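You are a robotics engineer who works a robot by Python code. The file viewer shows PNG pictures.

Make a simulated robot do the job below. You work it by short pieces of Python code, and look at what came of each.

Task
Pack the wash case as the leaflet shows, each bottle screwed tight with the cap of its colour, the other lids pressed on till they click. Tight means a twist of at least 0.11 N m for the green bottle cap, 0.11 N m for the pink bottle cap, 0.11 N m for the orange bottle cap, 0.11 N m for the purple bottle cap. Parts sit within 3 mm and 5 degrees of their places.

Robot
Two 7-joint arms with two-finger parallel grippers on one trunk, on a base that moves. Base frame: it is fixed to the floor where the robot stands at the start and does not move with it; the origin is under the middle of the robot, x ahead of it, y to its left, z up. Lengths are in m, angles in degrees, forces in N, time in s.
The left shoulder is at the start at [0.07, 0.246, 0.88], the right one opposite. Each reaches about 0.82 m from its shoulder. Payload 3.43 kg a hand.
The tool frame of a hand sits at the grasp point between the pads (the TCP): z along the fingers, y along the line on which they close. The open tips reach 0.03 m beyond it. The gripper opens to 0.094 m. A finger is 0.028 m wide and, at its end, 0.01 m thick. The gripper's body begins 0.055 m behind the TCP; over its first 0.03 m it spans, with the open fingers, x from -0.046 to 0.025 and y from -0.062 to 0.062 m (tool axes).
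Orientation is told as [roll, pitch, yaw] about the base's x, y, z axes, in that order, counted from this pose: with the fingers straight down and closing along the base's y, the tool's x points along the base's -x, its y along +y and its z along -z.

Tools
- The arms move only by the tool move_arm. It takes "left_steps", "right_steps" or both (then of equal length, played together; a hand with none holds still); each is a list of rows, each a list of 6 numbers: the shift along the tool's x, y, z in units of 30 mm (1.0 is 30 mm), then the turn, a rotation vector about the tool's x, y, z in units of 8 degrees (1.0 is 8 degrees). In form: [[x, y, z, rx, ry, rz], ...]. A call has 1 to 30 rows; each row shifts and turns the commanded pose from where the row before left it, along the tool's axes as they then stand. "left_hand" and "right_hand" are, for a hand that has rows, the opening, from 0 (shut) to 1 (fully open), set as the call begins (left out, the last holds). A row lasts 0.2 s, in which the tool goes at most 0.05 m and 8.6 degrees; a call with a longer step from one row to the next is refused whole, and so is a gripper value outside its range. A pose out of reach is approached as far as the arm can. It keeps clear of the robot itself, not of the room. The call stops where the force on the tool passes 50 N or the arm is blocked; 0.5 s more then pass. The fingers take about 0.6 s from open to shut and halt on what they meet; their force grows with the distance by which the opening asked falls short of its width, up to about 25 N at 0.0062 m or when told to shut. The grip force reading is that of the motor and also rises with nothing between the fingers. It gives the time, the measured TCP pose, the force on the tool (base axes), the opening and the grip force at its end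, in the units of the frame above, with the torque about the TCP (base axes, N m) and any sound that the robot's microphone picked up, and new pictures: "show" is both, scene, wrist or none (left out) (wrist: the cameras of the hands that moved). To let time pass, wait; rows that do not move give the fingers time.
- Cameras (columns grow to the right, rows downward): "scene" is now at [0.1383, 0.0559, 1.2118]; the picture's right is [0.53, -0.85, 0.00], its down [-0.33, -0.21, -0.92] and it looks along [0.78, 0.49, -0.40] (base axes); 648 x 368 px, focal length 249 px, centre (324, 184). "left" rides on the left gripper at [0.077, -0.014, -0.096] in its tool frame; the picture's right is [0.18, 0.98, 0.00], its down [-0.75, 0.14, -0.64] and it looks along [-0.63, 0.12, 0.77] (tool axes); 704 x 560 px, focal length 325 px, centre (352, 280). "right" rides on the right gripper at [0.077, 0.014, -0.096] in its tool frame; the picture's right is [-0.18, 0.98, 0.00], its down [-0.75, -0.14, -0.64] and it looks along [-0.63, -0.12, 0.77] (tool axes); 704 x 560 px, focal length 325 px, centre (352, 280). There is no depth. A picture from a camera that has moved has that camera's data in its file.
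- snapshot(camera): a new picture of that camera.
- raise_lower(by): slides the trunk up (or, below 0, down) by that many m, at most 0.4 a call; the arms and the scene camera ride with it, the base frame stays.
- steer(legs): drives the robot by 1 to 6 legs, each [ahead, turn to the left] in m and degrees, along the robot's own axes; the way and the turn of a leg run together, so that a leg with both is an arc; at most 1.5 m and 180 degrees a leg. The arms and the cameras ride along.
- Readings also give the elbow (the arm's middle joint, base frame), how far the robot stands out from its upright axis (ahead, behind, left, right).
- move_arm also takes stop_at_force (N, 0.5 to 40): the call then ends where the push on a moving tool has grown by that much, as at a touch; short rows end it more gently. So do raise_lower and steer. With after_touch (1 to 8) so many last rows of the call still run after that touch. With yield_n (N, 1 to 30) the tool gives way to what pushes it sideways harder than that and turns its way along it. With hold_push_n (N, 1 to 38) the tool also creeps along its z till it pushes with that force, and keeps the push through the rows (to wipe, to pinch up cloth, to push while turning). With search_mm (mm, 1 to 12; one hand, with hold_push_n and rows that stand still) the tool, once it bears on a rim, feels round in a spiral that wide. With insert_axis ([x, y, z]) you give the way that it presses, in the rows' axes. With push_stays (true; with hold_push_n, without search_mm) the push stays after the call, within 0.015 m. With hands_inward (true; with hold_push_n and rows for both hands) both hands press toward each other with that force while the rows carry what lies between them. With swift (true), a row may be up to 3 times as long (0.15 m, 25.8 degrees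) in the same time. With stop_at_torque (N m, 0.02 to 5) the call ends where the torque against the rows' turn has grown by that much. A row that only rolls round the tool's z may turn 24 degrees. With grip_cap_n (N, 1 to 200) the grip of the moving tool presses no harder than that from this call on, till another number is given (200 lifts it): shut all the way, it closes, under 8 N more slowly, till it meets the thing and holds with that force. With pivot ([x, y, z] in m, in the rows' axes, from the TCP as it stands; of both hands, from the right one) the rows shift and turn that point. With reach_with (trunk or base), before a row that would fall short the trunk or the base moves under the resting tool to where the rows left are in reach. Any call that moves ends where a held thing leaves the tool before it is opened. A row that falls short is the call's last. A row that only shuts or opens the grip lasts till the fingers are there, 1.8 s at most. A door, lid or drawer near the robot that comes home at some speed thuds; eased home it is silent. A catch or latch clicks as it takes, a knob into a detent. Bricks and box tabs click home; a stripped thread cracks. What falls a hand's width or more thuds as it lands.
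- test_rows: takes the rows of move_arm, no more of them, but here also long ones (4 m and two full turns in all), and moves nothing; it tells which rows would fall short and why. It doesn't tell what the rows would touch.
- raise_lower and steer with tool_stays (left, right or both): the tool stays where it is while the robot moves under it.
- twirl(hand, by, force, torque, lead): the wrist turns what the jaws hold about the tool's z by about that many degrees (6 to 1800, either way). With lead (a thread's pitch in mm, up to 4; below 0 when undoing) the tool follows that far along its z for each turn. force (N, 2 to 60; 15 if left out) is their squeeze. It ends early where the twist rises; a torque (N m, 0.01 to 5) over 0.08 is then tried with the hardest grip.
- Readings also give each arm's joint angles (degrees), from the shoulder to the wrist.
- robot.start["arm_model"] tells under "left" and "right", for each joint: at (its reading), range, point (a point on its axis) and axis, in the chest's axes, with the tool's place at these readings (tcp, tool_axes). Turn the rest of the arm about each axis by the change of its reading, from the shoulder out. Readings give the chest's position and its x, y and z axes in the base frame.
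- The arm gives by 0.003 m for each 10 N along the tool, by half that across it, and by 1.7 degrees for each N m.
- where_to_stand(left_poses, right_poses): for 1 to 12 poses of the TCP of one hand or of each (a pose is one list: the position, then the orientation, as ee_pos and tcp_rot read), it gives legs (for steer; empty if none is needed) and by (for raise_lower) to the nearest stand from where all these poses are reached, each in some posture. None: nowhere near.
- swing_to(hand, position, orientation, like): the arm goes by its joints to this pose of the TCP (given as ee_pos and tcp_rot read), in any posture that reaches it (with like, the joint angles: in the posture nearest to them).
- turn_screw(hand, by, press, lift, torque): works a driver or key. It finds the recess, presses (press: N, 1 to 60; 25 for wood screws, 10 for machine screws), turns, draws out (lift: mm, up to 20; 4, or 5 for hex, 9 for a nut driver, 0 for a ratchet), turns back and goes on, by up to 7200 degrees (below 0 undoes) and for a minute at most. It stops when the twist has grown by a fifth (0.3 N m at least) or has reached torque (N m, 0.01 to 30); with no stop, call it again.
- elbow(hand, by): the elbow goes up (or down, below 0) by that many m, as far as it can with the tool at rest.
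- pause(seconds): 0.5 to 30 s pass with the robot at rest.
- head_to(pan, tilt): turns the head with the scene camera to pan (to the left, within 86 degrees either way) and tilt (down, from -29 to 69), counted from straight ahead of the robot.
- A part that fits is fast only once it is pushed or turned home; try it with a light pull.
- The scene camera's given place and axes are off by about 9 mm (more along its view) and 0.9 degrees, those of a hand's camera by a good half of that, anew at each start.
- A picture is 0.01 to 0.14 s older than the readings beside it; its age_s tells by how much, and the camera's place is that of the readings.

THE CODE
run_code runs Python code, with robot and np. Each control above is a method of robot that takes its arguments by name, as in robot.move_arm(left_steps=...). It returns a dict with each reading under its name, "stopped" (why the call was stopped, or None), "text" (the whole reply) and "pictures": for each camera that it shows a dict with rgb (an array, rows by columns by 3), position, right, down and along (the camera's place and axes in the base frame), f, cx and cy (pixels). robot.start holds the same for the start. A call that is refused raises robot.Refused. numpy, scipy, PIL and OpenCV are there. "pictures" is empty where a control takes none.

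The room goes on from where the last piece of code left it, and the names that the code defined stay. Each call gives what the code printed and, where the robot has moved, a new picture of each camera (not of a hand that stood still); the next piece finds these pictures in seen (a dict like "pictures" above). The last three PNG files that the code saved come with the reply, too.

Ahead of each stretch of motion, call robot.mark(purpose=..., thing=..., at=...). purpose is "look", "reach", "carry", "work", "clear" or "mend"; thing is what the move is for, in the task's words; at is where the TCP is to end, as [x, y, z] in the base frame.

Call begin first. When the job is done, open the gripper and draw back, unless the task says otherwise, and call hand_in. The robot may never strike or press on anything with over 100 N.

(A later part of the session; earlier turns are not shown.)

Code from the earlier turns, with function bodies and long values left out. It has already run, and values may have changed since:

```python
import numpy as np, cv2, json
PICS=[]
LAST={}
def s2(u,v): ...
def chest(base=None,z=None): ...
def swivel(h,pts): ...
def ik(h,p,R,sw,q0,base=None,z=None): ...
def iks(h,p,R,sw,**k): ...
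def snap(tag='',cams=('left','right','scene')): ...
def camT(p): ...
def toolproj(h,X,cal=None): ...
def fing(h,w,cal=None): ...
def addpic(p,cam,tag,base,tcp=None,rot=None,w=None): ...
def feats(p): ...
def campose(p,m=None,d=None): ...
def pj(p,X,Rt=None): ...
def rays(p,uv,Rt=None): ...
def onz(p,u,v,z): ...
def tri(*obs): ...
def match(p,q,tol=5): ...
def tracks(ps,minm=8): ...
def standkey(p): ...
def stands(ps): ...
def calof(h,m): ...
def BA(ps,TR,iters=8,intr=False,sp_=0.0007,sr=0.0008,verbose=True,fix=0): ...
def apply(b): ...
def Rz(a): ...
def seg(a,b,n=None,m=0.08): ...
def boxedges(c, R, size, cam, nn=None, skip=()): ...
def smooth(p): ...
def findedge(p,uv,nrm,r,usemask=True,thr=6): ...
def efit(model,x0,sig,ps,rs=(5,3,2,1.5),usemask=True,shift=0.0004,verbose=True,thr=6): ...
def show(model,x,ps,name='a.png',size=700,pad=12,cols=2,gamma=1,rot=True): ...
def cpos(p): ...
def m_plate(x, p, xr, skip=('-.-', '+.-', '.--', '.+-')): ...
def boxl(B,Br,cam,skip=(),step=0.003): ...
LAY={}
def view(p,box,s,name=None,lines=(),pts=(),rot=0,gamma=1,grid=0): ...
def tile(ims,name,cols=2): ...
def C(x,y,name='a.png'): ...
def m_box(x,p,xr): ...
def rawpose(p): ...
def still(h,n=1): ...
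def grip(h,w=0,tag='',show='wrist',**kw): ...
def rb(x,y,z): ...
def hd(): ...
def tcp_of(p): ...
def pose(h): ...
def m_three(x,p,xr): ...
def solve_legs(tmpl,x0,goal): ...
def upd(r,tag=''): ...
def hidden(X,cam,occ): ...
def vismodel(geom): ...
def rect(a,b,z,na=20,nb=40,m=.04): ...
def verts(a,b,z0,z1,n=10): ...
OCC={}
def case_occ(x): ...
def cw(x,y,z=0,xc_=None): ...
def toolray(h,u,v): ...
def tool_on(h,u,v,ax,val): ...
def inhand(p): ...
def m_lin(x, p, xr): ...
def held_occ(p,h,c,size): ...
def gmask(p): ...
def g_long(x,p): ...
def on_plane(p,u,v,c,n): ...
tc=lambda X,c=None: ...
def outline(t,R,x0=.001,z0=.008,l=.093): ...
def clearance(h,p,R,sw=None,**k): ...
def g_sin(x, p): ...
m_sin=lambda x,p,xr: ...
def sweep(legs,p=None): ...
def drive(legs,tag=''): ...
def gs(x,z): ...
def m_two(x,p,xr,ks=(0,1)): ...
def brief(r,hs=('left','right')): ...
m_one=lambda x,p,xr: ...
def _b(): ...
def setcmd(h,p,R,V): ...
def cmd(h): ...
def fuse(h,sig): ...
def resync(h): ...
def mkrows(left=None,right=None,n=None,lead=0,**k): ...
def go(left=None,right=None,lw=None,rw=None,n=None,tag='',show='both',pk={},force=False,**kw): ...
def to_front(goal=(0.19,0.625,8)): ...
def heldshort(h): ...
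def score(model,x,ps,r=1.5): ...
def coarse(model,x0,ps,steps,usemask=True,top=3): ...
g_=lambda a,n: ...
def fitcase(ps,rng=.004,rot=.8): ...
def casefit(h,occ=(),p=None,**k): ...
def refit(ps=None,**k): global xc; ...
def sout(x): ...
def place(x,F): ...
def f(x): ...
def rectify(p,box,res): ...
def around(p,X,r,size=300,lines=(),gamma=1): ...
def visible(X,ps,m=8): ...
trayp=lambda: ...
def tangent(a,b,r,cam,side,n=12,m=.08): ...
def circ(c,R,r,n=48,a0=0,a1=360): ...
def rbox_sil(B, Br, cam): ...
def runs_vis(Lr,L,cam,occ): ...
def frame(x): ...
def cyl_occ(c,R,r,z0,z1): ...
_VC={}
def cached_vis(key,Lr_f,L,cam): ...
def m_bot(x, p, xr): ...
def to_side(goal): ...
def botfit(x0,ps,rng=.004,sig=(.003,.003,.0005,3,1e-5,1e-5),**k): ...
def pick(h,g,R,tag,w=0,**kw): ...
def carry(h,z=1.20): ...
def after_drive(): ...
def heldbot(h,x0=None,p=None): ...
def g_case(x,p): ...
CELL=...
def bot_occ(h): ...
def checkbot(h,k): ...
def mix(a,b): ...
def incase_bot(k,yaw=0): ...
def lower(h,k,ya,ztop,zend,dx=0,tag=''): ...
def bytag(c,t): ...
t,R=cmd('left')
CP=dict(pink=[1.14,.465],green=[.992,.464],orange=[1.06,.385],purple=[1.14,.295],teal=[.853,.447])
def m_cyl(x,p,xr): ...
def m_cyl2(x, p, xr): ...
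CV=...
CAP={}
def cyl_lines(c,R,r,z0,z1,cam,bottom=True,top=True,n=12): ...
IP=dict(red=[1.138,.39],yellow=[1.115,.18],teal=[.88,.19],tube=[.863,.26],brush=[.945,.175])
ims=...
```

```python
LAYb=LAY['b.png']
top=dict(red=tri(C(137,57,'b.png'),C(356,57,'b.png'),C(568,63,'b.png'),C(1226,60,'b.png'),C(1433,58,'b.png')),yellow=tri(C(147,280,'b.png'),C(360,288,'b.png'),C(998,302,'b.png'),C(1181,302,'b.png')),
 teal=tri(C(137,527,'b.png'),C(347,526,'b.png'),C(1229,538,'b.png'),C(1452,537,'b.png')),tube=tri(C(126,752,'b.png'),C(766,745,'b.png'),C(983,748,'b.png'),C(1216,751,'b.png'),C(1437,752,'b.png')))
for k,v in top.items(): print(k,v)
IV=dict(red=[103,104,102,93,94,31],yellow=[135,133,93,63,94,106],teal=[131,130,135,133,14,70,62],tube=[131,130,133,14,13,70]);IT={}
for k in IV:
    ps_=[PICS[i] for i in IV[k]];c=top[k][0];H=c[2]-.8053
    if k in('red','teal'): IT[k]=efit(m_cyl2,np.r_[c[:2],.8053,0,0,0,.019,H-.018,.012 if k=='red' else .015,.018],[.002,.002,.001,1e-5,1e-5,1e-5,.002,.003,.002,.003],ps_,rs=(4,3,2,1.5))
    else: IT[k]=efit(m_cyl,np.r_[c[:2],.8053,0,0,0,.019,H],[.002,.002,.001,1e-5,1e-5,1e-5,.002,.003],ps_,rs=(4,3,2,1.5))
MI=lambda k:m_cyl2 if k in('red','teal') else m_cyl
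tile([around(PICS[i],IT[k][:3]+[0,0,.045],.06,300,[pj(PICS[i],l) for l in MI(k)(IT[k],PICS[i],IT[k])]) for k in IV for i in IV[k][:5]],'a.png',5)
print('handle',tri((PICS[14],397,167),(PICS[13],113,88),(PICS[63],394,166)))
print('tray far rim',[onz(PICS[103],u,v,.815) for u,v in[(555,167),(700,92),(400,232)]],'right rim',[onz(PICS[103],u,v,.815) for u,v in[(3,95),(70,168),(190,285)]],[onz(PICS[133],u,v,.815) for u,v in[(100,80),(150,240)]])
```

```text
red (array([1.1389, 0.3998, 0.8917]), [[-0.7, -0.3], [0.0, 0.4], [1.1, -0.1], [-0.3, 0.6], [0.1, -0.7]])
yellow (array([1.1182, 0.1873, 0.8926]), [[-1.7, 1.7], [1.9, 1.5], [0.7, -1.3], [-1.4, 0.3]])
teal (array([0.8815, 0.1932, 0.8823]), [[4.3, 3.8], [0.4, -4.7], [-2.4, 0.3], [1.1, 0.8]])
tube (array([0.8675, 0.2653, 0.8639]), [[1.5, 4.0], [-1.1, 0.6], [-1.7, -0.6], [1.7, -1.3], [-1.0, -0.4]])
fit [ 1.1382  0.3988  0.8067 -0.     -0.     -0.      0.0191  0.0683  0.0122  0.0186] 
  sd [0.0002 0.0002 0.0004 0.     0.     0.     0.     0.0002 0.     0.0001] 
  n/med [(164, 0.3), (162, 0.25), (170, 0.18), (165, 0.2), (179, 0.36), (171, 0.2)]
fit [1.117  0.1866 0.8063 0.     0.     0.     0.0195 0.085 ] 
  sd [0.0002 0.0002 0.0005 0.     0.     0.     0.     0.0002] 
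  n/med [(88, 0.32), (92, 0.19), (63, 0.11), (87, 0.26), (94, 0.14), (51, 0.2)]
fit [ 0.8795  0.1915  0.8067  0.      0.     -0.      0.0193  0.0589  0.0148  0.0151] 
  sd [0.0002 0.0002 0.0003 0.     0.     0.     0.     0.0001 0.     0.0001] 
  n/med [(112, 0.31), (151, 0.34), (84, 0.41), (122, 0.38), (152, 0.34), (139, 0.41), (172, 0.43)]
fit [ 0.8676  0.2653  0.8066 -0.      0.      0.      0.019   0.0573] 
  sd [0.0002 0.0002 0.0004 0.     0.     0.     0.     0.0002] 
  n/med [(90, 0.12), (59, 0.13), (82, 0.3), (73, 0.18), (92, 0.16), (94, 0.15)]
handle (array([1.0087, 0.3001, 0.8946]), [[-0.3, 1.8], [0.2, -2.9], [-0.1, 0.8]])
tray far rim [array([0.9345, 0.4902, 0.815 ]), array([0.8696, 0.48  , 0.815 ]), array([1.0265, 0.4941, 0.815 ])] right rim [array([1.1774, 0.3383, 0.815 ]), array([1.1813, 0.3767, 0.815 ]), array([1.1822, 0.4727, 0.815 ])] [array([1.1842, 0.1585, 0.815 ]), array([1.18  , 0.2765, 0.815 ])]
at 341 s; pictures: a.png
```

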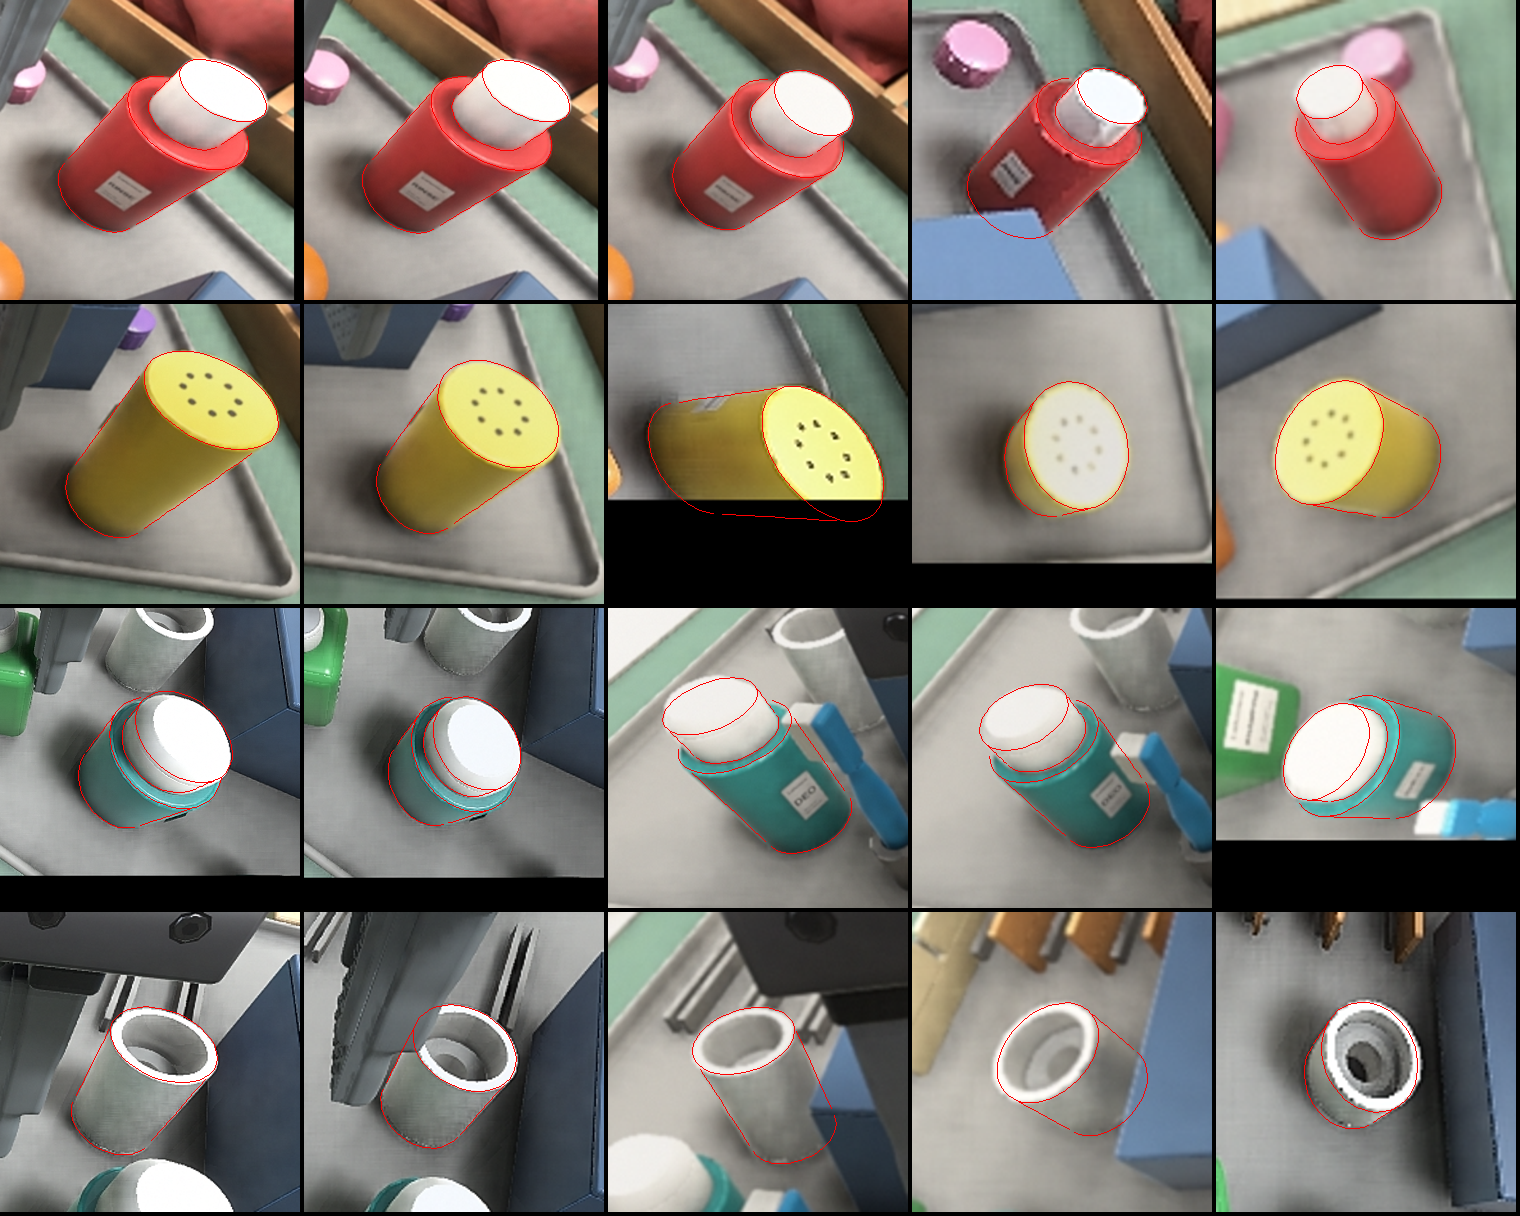

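```python
for uv in[(121,327),(590,379),(48,431),(647,476)]: print(uv,tool_on('left',*uv,0,.025),tool_on('left',*uv,2,-.055))
for uv in[(122,381),(515,339)]: print(uv,tool_on('right',*uv,0,.025),tool_on('right',*uv,2,-.055))
ZG=.8375
print(clearance('left',[*CAP['pink'][:2],ZG],[0,0,85],35,base=(1.09,-.255,58)),clearance('right',[*CAP['orange'][:2],ZG],[0,0,103],38,base=(1.09,-.255,108)))
print(clearance('left',[*CAP['green'][:2],ZG],[0,0,90],35,base=(1.03,-.24,68)),clearance('right',[*CAP['purple'][:2],ZG],[0,0,187],45,base=(1.03,-.24,108)))
for h,k in(('left','pink'),('right','orange')):
    print(h,[ (y,clearance(h,cw(*CELL[k],.05),[0,0,y],40,base=(.19,.63,8))[3][4:].tolist()) for y in(16,106,-74)])
```

```text
(121, 327) [ 0.025  -0.0462 -0.0559] [ 0.0239 -0.0469 -0.055 ]
(590, 379) [ 0.025   0.0469 -0.0557] [ 0.024   0.0481 -0.055 ]
(48, 431) [ 0.025  -0.0462 -0.0742] [-0.0224 -0.0759 -0.055 ]
(647, 476) [ 0.025   0.0458 -0.0745] [-0.0237  0.1043 -0.055 ]
(122, 381) [ 0.025  -0.046  -0.0559] [ 0.0238 -0.0473 -0.055 ]
(515, 339) [ 0.025   0.0469 -0.0564] [ 0.0232  0.0476 -0.055 ]
(np.float64(0.25), 'upper', 35, array([ 90.,  22.,  33.,  40., -22., -68.,  48.]), np.float64(0.0)) (np.float64(0.339), 'wrist', 38, array([ 94.,   9.,  35.,  52., -29., -63.,  48.]), np.float64(0.0))
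(np.float64(0.164), 'upper', 35, array([ 92.,  19.,  33.,  43., -23., -66.,  48.]), np.float64(0.0)) (np.float64(0.417), 'wrist', 45, array([111.,  39.,  29.,  99., -62., -49., -22.]), np.float64(0.0))
left [(16, [-30.0, -67.0, 73.0]), (106, [-30.0, -67.0, 163.0]), (-74, [-30.0, -67.0, -17.0])]
right [(16, [-32.0, -65.0, 47.0]), (106, [-32.0, -65.0, -43.0]), (-74, [-32.0, -65.0, 137.0])]
at 341 s; pictures: none, as the robot has not moved
```

```python
tile([view(PICS[13],(10,250,150,350),5,grid=10),view(PICS[11],(290,275,370,355),6,grid=10),view(PICS[94],(485,285,580,385),5,grid=10),view(PICS[12],(20,210,130,280),6,grid=10)],'a.png',2)
print(tri((PICS[13],38,302),(PICS[11],319,319),(PICS[12],44,241)),tri((PICS[13],125,263),(PICS[11],332,288),(PICS[12],104,224)))
```

```text
(array([1.1041, 0.5532, 0.9653]), [[1.4, 1.4], [-0.3, 0.1], [-0.5, -1.0]]) (array([1.0937, 0.6101, 0.8087]), [[-0.9, 0.4], [0.0, -0.2], [0.6, -0.1]])
at 341 s; pictures: a.png
```

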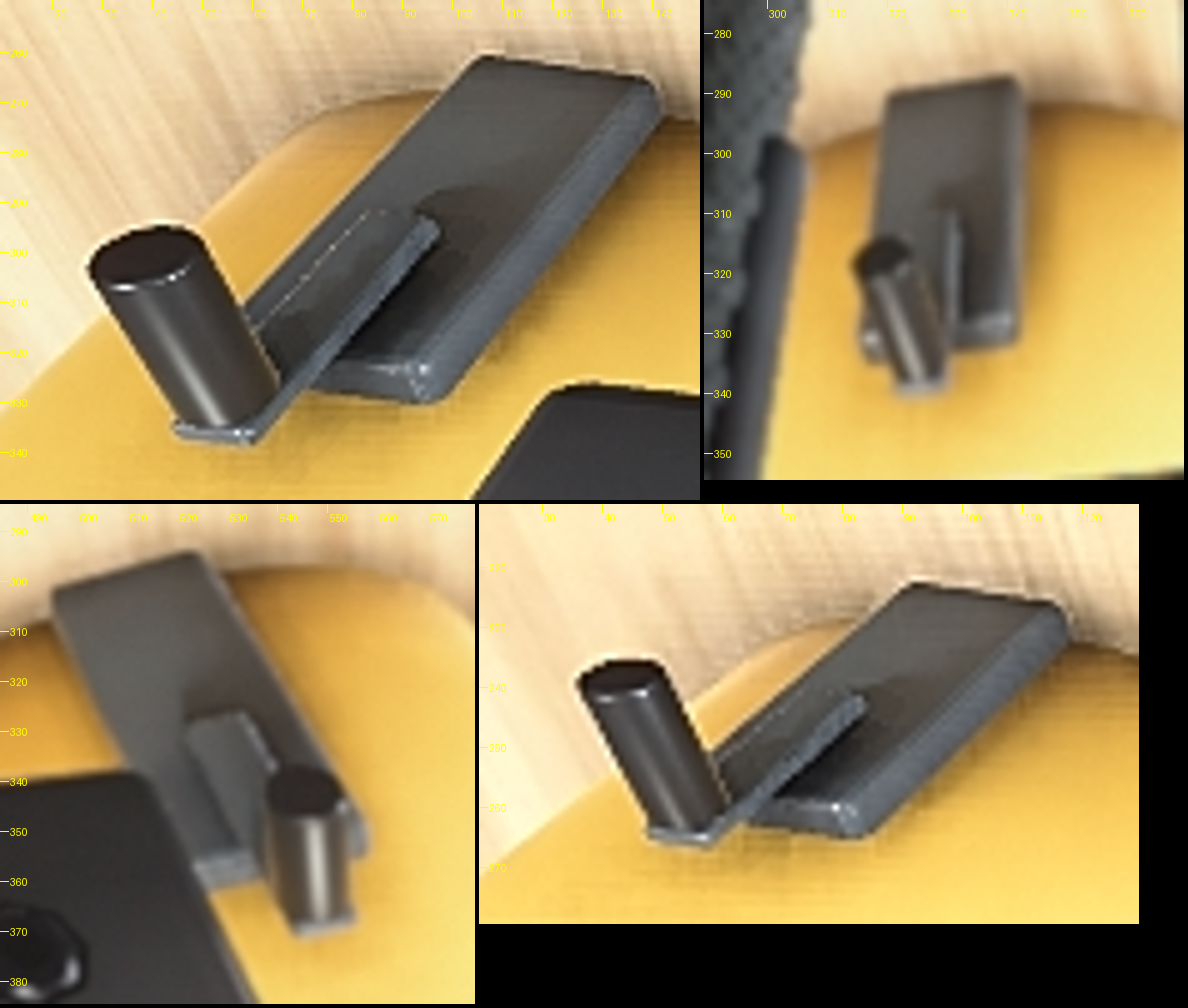

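```python
Pr=bytag('right','hoverlong');Pl_=bytag('left','hoverlong');t,R=tcp_of(Pl_);Ps=bytag('scene','hoverlong')
def hand_lines(t,R):
    L=[]
    for z,(x0,x1,y) in{-.055:(-.046,.025,.047),-.085:(-.046,.025,.062),-.12:(-.07,.025,.02),-.15:(-.07,.025,.02)}.items(): L.append(t+np.array([[x0,-y,z],[x1,-y,z],[x1,y,z],[x0,y,z],[x0,-y,z]])@R.T)
    return L
Pr2=bytag('right','inslong');t2,R2=tcp_of(bytag('left','inslong'))
tile([view(Pr2,(430,130,620,290),5,None,[pj(Pr2,l) for l in hand_lines(t2,R2)],rot=180,gamma=.7),view(Ps,(305,110,395,205),7,None,[pj(Ps,l) for l in hand_lines(t,R)],gamma=.7)],'a.png',2)
```

```text
at 341 s; pictures: a.png
```

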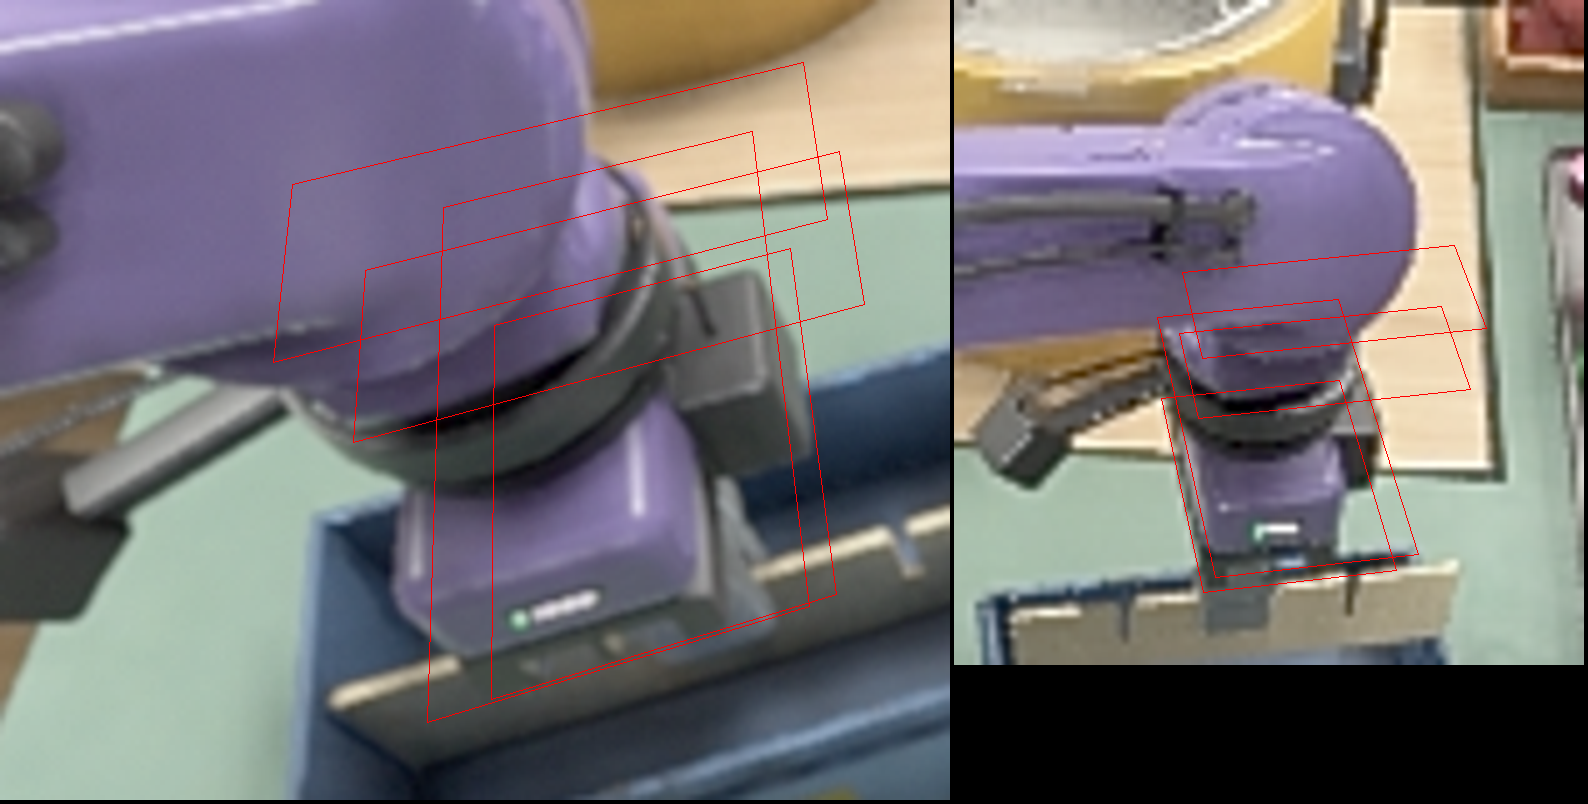

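```python
CD=[.0138,.0171]
def capfit(x0,ps,dims=CD,rng=.004,model=None):
    model=model or m_cyl;x0=np.r_[x0[:6],dims];x=coarse(model,x0,ps,{0:g_(rng,17),1:g_(rng,17)})
    x=efit(model,x,[.002,.002,.0007,1e-5,1e-5,1e-5]+[1e-6]*len(dims),ps,rs=(2.5,2,1.5),shift=1e-6 if len(ps)==1 else .0006,verbose=False);print('cyl',x[:3],'score',round(score(model,x,ps),2));return x
c=CAP['pink'];robot.mark(purpose="reach",thing="pink bottle cap",at=[*c[:2],ZG])
def to_side(goal):
    h=hd()
    drive(solve_legs(lambda x:[[0,-126-h],[.33,36],[x[0],0],[x[2],98],[x[1],0]],[.25,.2,.55],[0.62,-0.305,8]),'way')
    return drive(solve_legs(lambda x:[[x[0],x[1]],[0,x[2]]],[.35,5,85],goal),'side')
r=to_side((1.09,-.257,58));after_drive()
r=go([(np.r_[c[:2]+[-.01,-.04],1.08],[0,0,78]),(np.r_[c[:2],.98],[0,0,85]),(np.r_[c[:2],.90],)],lw=.042,tag='prepinkcap')
P=LAST['left'];cp=capfit(c,[P]);show(m_cyl,cp,[P],size=400,pad=25);print(cmd('left')[0],pose('left')[0])
```

```text
legs [[0.0, -121.4], [0.33, 36.0], [0.32, 0.0], [0.569, 98.0], [0.158, 0.0]] clear 0.327 [0.455 0.815] ymin -0.33 boiler 0.052
t 356.0 stopped:  base [0.6081, -0.313, 7.0]
  extra {'cut short': 'leg 4'}
['cut short: leg 4']
legs [[0.485, -0.743], [0.0, 51.743]] clear 0.313 [1.11  0.055] ymin -0.31 boiler 1.084
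t 361.4 stopped:  base [1.0878, -0.2649, 57.3]
t 364.5 stopped:  base [1.0878, -0.2649, 57.3]
  left [1.1399, 0.4686, 0.9012] [-0.2, -0.1, 84.8] F [-0.4, -0.1, 0.2] M [0.01, -0.01, 0.02] w 0.0423 g 0.1 elb [0.9973, 0.2063, 1.2458] q [103, 18, 14, 47, -2, -68, 43]
cyl [1.1401 0.4695 0.8049] score 0.78
[1.1398 0.4692 0.9004] [1.1403 0.469  0.9011]
at 365 s; pictures: scene, right, left, a.png
```

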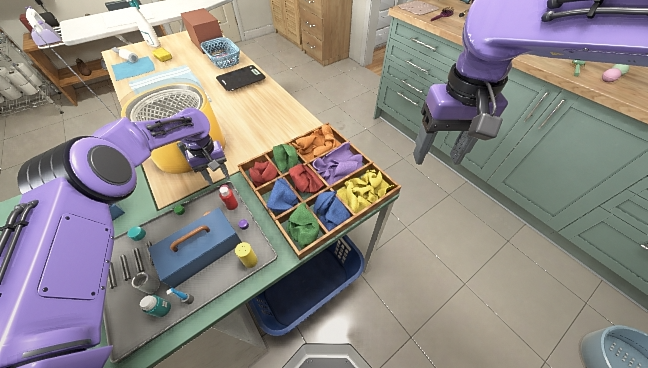

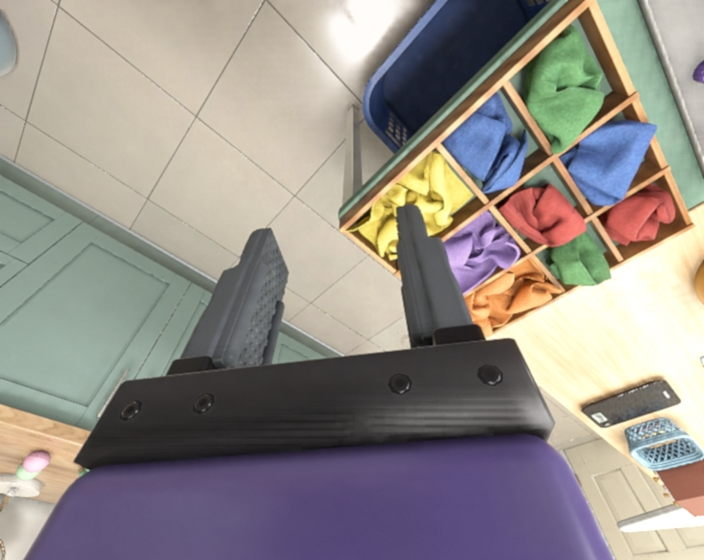

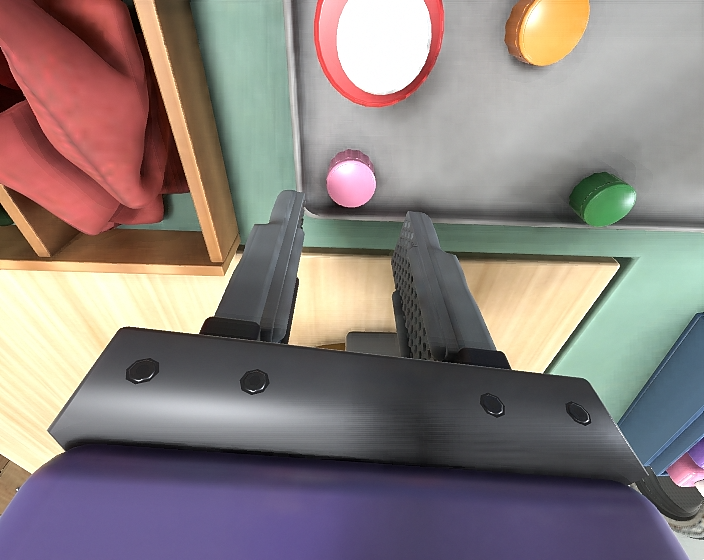

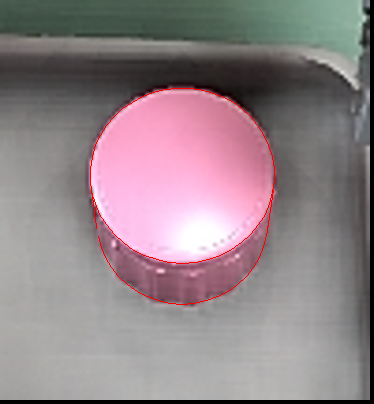

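```python
def pickcap(h,c,ya,tag,z=ZG):
    g=np.r_[c[:2],z];r=go(**{h:[(g,[0,0,ya])]},tag='at'+tag,show='wrist',pk=dict(dp=.008),stop_at_force=5);assert not r['stopped']
    r=grip(h,0,'grip'+tag);return g
def heldcap(h,dims=CD,p=None,z0=.0322,show_=None,tilt=2.):
    Q=inhand(p or LAST[h]);x0=np.r_[0,0,z0,0,180,0,dims]
    x=coarse(m_cyl,x0,[Q],{0:g_(.003,13),1:g_(.001,5),2:np.linspace(-.002,.008,11)})
    x=efit(m_cyl,x,[.002,.0005,.002,1e-5,.3,tilt]+[1e-6]*2,[Q],rs=(2.5,2,1.5),shift=1e-6,verbose=False);print(h,'in hand',x[:6],'score',round(score(m_cyl,x,[Q]),2))
    return x,around(Q,[0,0,z0-.008],.028,420,[pj(Q,l) for l in m_cyl(x,Q,x)])
g=pickcap('left',cp,85,'pinkcap');t,R=tcp_of(LAST['left']);print('kin',R.T@(cp[:3]-t));hc,im1=heldcap('left')
robot.mark(purpose="carry",thing="pink bottle cap",at=list(carry('left')[0]))
r=go([(g+[0,0,.12],),(g+[-.03,-.06,.28],[0,0,72]),carry('left',1.17)],tag='carrypinkcap',show='none')
c=CAP['orange'];robot.mark(purpose="reach",thing="orange bottle cap",at=[*c[:2],ZG])
drive([[0,51]],'turn');after_drive()
r=go(right=[(np.r_[c[:2]+[.01,-.03],1.08],[0,0,102]),(np.r_[c[:2],.99],[0,0,100]),(np.r_[c[:2],.905],)],rw=.042,tag='preorangecap')
P=LAST['right'];cp=capfit(c,[P]);tile([im1,around(P,cp[:3],.035,420,[pj(P,l) for l in m_cyl(cp,P,cp)])],'a.png');print(cmd('right')[0],pose('right')[0])
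```

```text
t 367.7 stopped: stopped in row 10 (left hand): the force on the tool changed by as much as was asked; the  base [1.0878, -0.2649, 57.3]
  left [1.1378, 0.4693, 0.8455] [-0.3, -0.1, 84.8] F [-0.7, 0.3, 0.3] M [-0.02, 0.01, 0.02] w 0.0423 g 0.1 elb [1.0063, 0.2031, 1.1966] q [93, 16, 15, 38, -1, -66, 41]
Traceback (most recent call last):
  File "code91", line 10, in <module>
    g=pickcap('left',cp,85,'pinkcap');t,R=tcp_of(LAST['left']);print('kin',R.T@(cp[:3]-t));hc,im1=heldcap('left')
  File "code91", line 3, in pickcap
    g=np.r_[c[:2],z];r=go(**{h:[(g,[0,0,ya])]},tag='at'+tag,show='wrist',pk=dict(dp=.008),stop_at_force=5);assert not r['stopped']
                                                                                                                  ^^^^^^^^^^^^^^^^
AssertionError
at 368 s; pictures: scene, left
```

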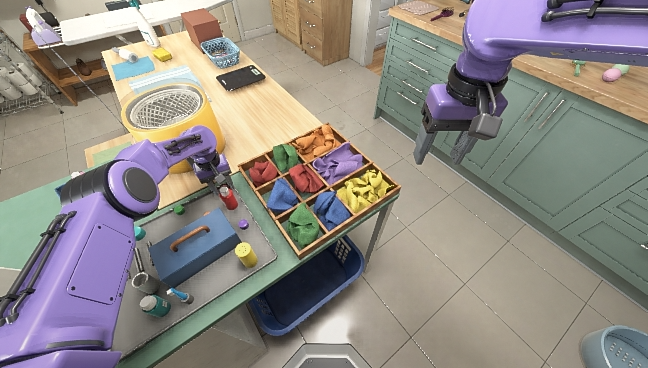

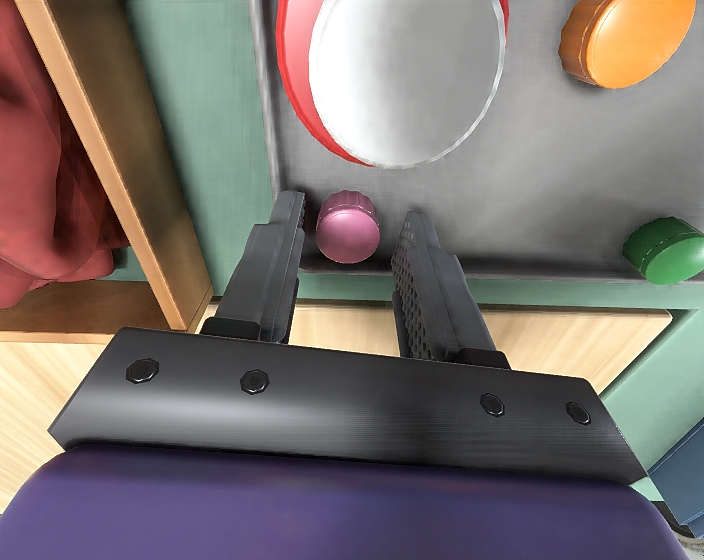

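```python
P=LAST['left'];P0=bytag('left','prepinkcap');t,R=tcp_of(P)
tile([view(P,(240,130,470,300),4,gamma=.6,grid=10),view(P0,(270,120,440,240),4,gamma=.8,grid=10)],'a.png',1)
cp=capfit(cp,[P]);print(t)
```

```text
cyl [1.1396 0.4693 0.8044] score 0.78
[1.1381 0.4693 0.8452]
at 368 s; pictures: a.png
```

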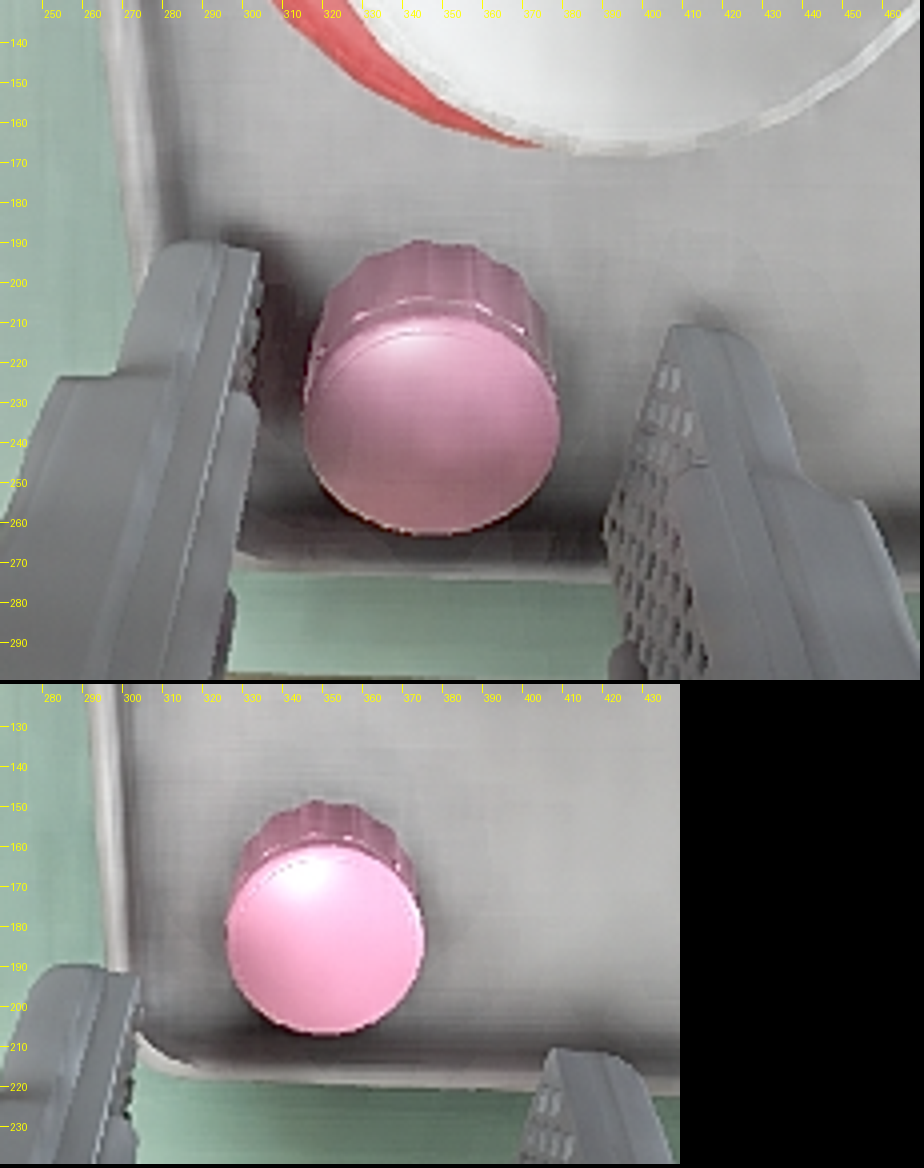

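```python
for z in(.812,.815):
    print(z,'right rim inner/outer',[onz(*C(x,y),z)[:2] for x,y in[(146,40),(161,245),(104,40),(130,245),(116,720),(132,960),(90,720),(106,960)]],'far',[onz(*C(x,y),z)[:2] for x,y in[(400,570),(300,1072),(520,1078)]])
print('finger corners',[(t+R@[x,y,.03])[:2] for x in(-.014,.014) for y in(-.0318,.0318)])
```

```text
0.812 right rim inner/outer [array([1.1698, 0.4345]), array([1.1693, 0.4551]), array([1.1737, 0.4349]), array([1.1725, 0.4554]), array([1.1703, 0.4455]), array([1.1681, 0.4791]), array([1.1737, 0.4458]), array([1.172 , 0.4795])] far [array([1.1412, 0.4962]), array([1.1415, 0.4955]), array([1.1065, 0.4932])]
0.815 right rim inner/outer [array([1.1692, 0.4335]), array([1.1687, 0.4536]), array([1.173 , 0.4339]), array([1.1718, 0.4539]), array([1.1699, 0.4446]), array([1.1678, 0.4777]), array([1.1733, 0.4449]), array([1.1716, 0.4781])] far [array([1.1413, 0.4938]), array([1.1416, 0.4938]), array([1.1072, 0.4915])]
finger corners [array([1.1712, 0.4804]), array([1.1079, 0.4861]), array([1.1687, 0.4525]), array([1.1054, 0.4582])]
at 368 s; pictures: none, as the robot has not moved
```

```python
robot.mark(purpose="mend",thing="pink bottle cap",at=[1.1382,.4693,ZG])
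r=go([([1.1381,.4692,.848],[0,0,93.4])],lw=.034,n=3,show='none')
r=go([([1.1381,.4692,ZG],)],tag='atpinkcap',show='wrist',pk=dict(dp=.004),stop_at_force=4)
```

```text
t 368.6 stopped:  base [1.0878, -0.2649, 57.3]
  left [1.1384, 0.468, 0.8488] [0.4, -0.1, 93.6] F [1.1, -0.5, 0.4] M [-0.01, -0.02, -0.01] w 0.0342 g 0.1 elb [1.0127, 0.2039, 1.1979] q [94, 16, 14, 38, 0, -66, 50]
t 370.0 stopped:  base [1.0878, -0.2649, 57.3]
  left [1.1361, 0.4693, 0.8386] [0.3, 0.0, 93.5] F [-0.1, 0.1, -0.3] M [-0.03, 0.0, -0.01] w 0.0342 g 0.1 elb [1.0118, 0.2048, 1.183] q [91, 15, 14, 35, 1, -67, 49]
at 370 s; pictures: scene, left
```

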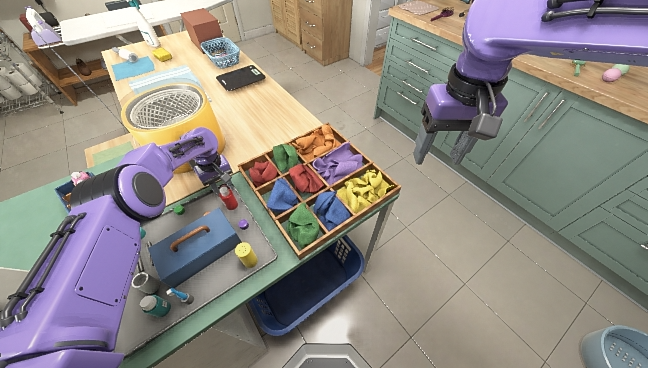

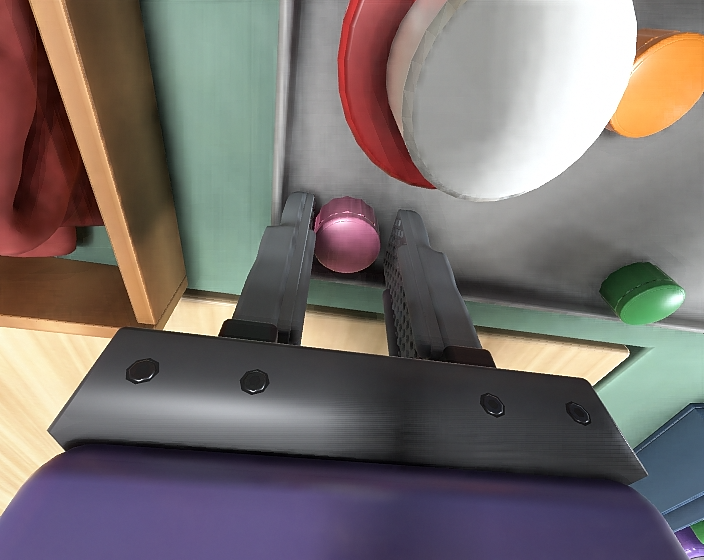

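```python
r=grip('left',0,'grippinkcap');t,R=tcp_of(LAST['left']);print('kin',R.T@(cp[:3]-t));hc,im1=heldcap('left');g=cmd('left')[0]
robot.mark(purpose="carry",thing="pink bottle cap",at=list(carry('left')[0]))
r=go([(g+[0,0,.12],),(g+[-.03,-.06,.28],[0,0,72]),carry('left',1.17)],tag='carrypinkcap',show='none')
c=CAP['orange'];robot.mark(purpose="reach",thing="orange bottle cap",at=[*c[:2],ZG])
drive([[0,51]],'turn');after_drive()
r=go(right=[(np.r_[c[:2]+[.01,-.03],1.08],[0,0,102]),(np.r_[c[:2],.99],[0,0,99]),(np.r_[c[:2],.905],)],rw=.040,tag='preorangecap')
P=LAST['right'];cp=capfit(c,[P]);tile([im1,around(P,cp[:3],.035,420,[pj(P,l) for l in m_cyl(cp,P,cp)])],'a.png');print(cmd('right')[0],pose('right')[0])
```

```text
t 370.5 stopped:  base [1.0878, -0.2649, 57.3]
  left [1.1363, 0.4695, 0.8385] [0.3, 0.0, 93.5] F [-0.3, 1.0, 0.3] M [0.01, 0.01, 0.0] w 0.0262 g 25.1 elb [1.0091, 0.203, 1.1866] q [91, 15, 14, 35, 1, -67, 49]
  extra {'left_mean force': [0.13, 0.21, 0.0]}
kin [ 0.0007 -0.0023  0.0339]
left in hand [  0.0006   0.0003   0.0328   0.     180.0971   0.2374] score 0.34
t 373.9 stopped:  base [1.0878, -0.2649, 57.3]
  left [1.1462, 0.2335, 1.17] [-0.1, 0.1, 57.5] F [-0.7, 0.1, -0.1] M [0.03, -0.02, 0.0] w 0.0262 g 25.2 elb [0.8865, 0.0549, 1.4735] q [167, 21, 18, 110, -4, -78, 47]
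legs [[0, 51]] clear 0.321 [1.11  0.055] ymin -0.265 boiler 0.945
t 377.0 stopped:  base [1.0875, -0.2649, 109.0]
t 379.7 stopped:  base [1.0875, -0.2649, 109.0]
  right [1.061, 0.3901, 0.9062] [0.1, 0.0, 99.0] F [-0.2, 0.3, 0.5] M [0.01, 0.0, 0.0] w 0.0404 g 0.0 elb [1.2441, 0.1642, 1.2668] q [106, 11, 30, 60, -22, -65, 51]
cyl [1.0597 0.3913 0.8051] score 0.67
[1.0618 0.3909 0.9055] [1.0617 0.3904 0.9065]
at 380 s; pictures: scene, right, left, a.png
```

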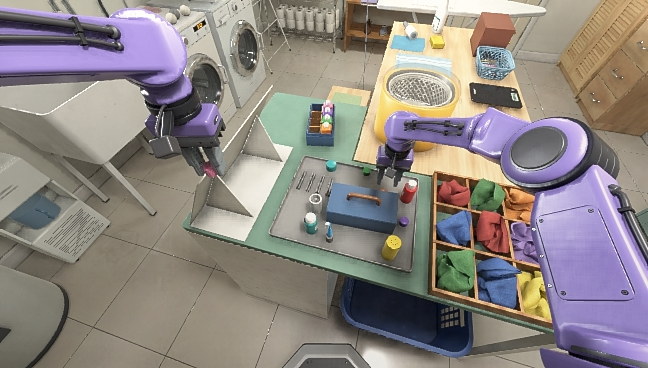

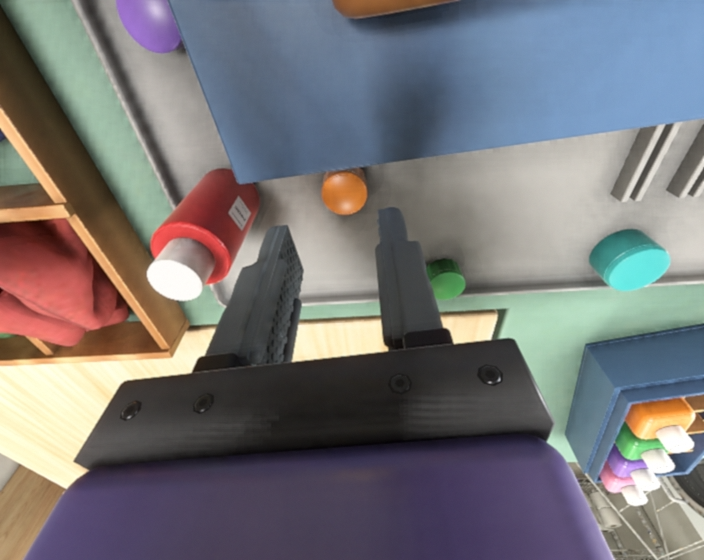

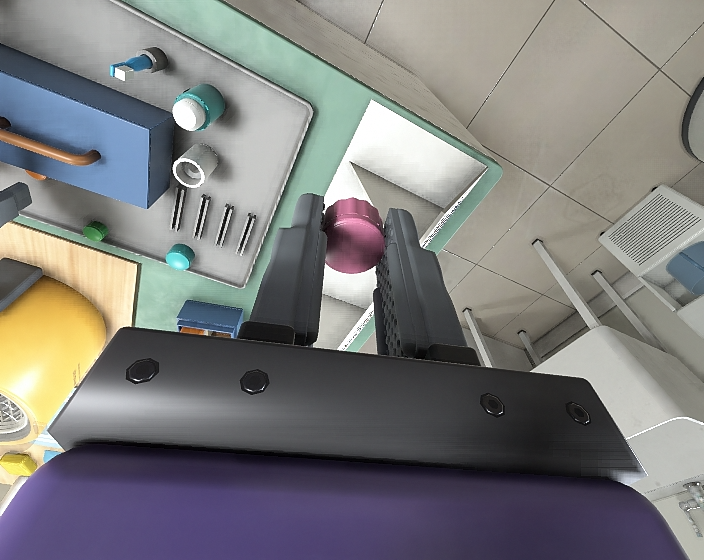

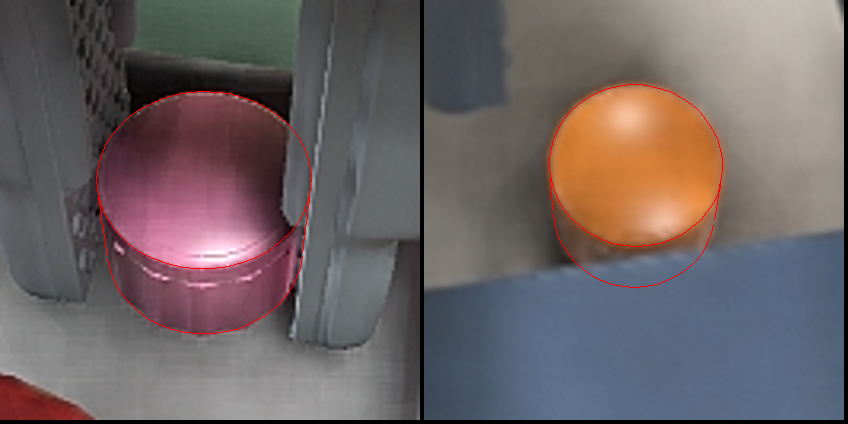

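```python
g=pickcap('right',cp,98,'orangecap');t,R=tcp_of(LAST['right']);print('kin',R.T@(cp[:3]-t));hcR,im1=heldcap('right')
robot.mark(purpose="carry",thing="orange bottle cap and pink bottle cap",at=list(cw(*CELL['orange'],.06)))
r=go(right=[(g+[0,0,.13],),(g+[.01,-.04,.28],[0,0,104]),carry('right',1.17)],tag='carryorangecap',show='none')
r=to_front((.19,.63,6));after_drive();refit()
hcR,im2=heldcap('right');hcL,im3=heldcap('left');tile([im1,im2,im3],'a.png',3)
```

```text
t 382.9 stopped:  base [1.0875, -0.2649, 109.0]
  right [1.059, 0.3924, 0.8367] [0.0, 0.1, 98.1] F [-0.2, -0.3, -0.1] M [0.01, 0.01, -0.01] w 0.0404 g 0.1 elb [1.2235, 0.168, 1.2109] q [95, 8, 29, 50, -21, -62, 48]
t 383.6 stopped:  base [1.0875, -0.2649, 109.0]
  right [1.0589, 0.3926, 0.8364] [0.0, 0.1, 98.1] F [-1.3, -0.1, 0.0] M [0.04, 0.02, 0.0] w 0.0264 g 25.2 elb [1.2235, 0.168, 1.2109] q [95, 8, 29, 50, -21, -62, 48]
  extra {'right_mean force': [0.17, 0.08, 0.29]}
kin [ 0.0016 -0.0005  0.0324]
right in hand [ -0.0016  -0.0004   0.0342   0.     180.0034   0.1982] score 0.11
t 386.6 stopped:  base [1.0875, -0.2649, 109.0]
  right [1.1309, 0.2258, 1.1684] [-0.2, -0.1, 108.8] F [0.0, 0.1, 0.1] M [0.02, -0.02, 0.0] w 0.0264 g 24.6 elb [1.3906, 0.0303, 1.4433] q [161, 31, 30, 110, -14, -84, 62]
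legs [[0.0, 80.999], [0.648, 0.0], [0.52, -99.999], [0.484, 0.0]] clear 0.321 [1.11  0.055] ymin -0.382 boiler 0.031
t 400.9 stopped:  base [0.1107, 0.4002, 89.4]
  extra {'cut short': 'leg 3'}
['cut short: leg 3']
legs [[0.144, 0.0], [0.126, -83.4]] clear 0.323 [0.455 0.815] ymin 0.407 boiler 0.784
t 406.3 stopped:  base [0.1916, 0.6312, 3.9]
case [ 0.7499  0.6496  0.859  16.0281] score 0.55
right in hand [  0.      -0.0002   0.0329  -0.     180.0076  -0.2165] score 0.31
left in hand [  0.0003   0.0004   0.0335  -0.     179.9813   0.4114] score 0.36
at 406 s; pictures: scene, right, left, a.png
```

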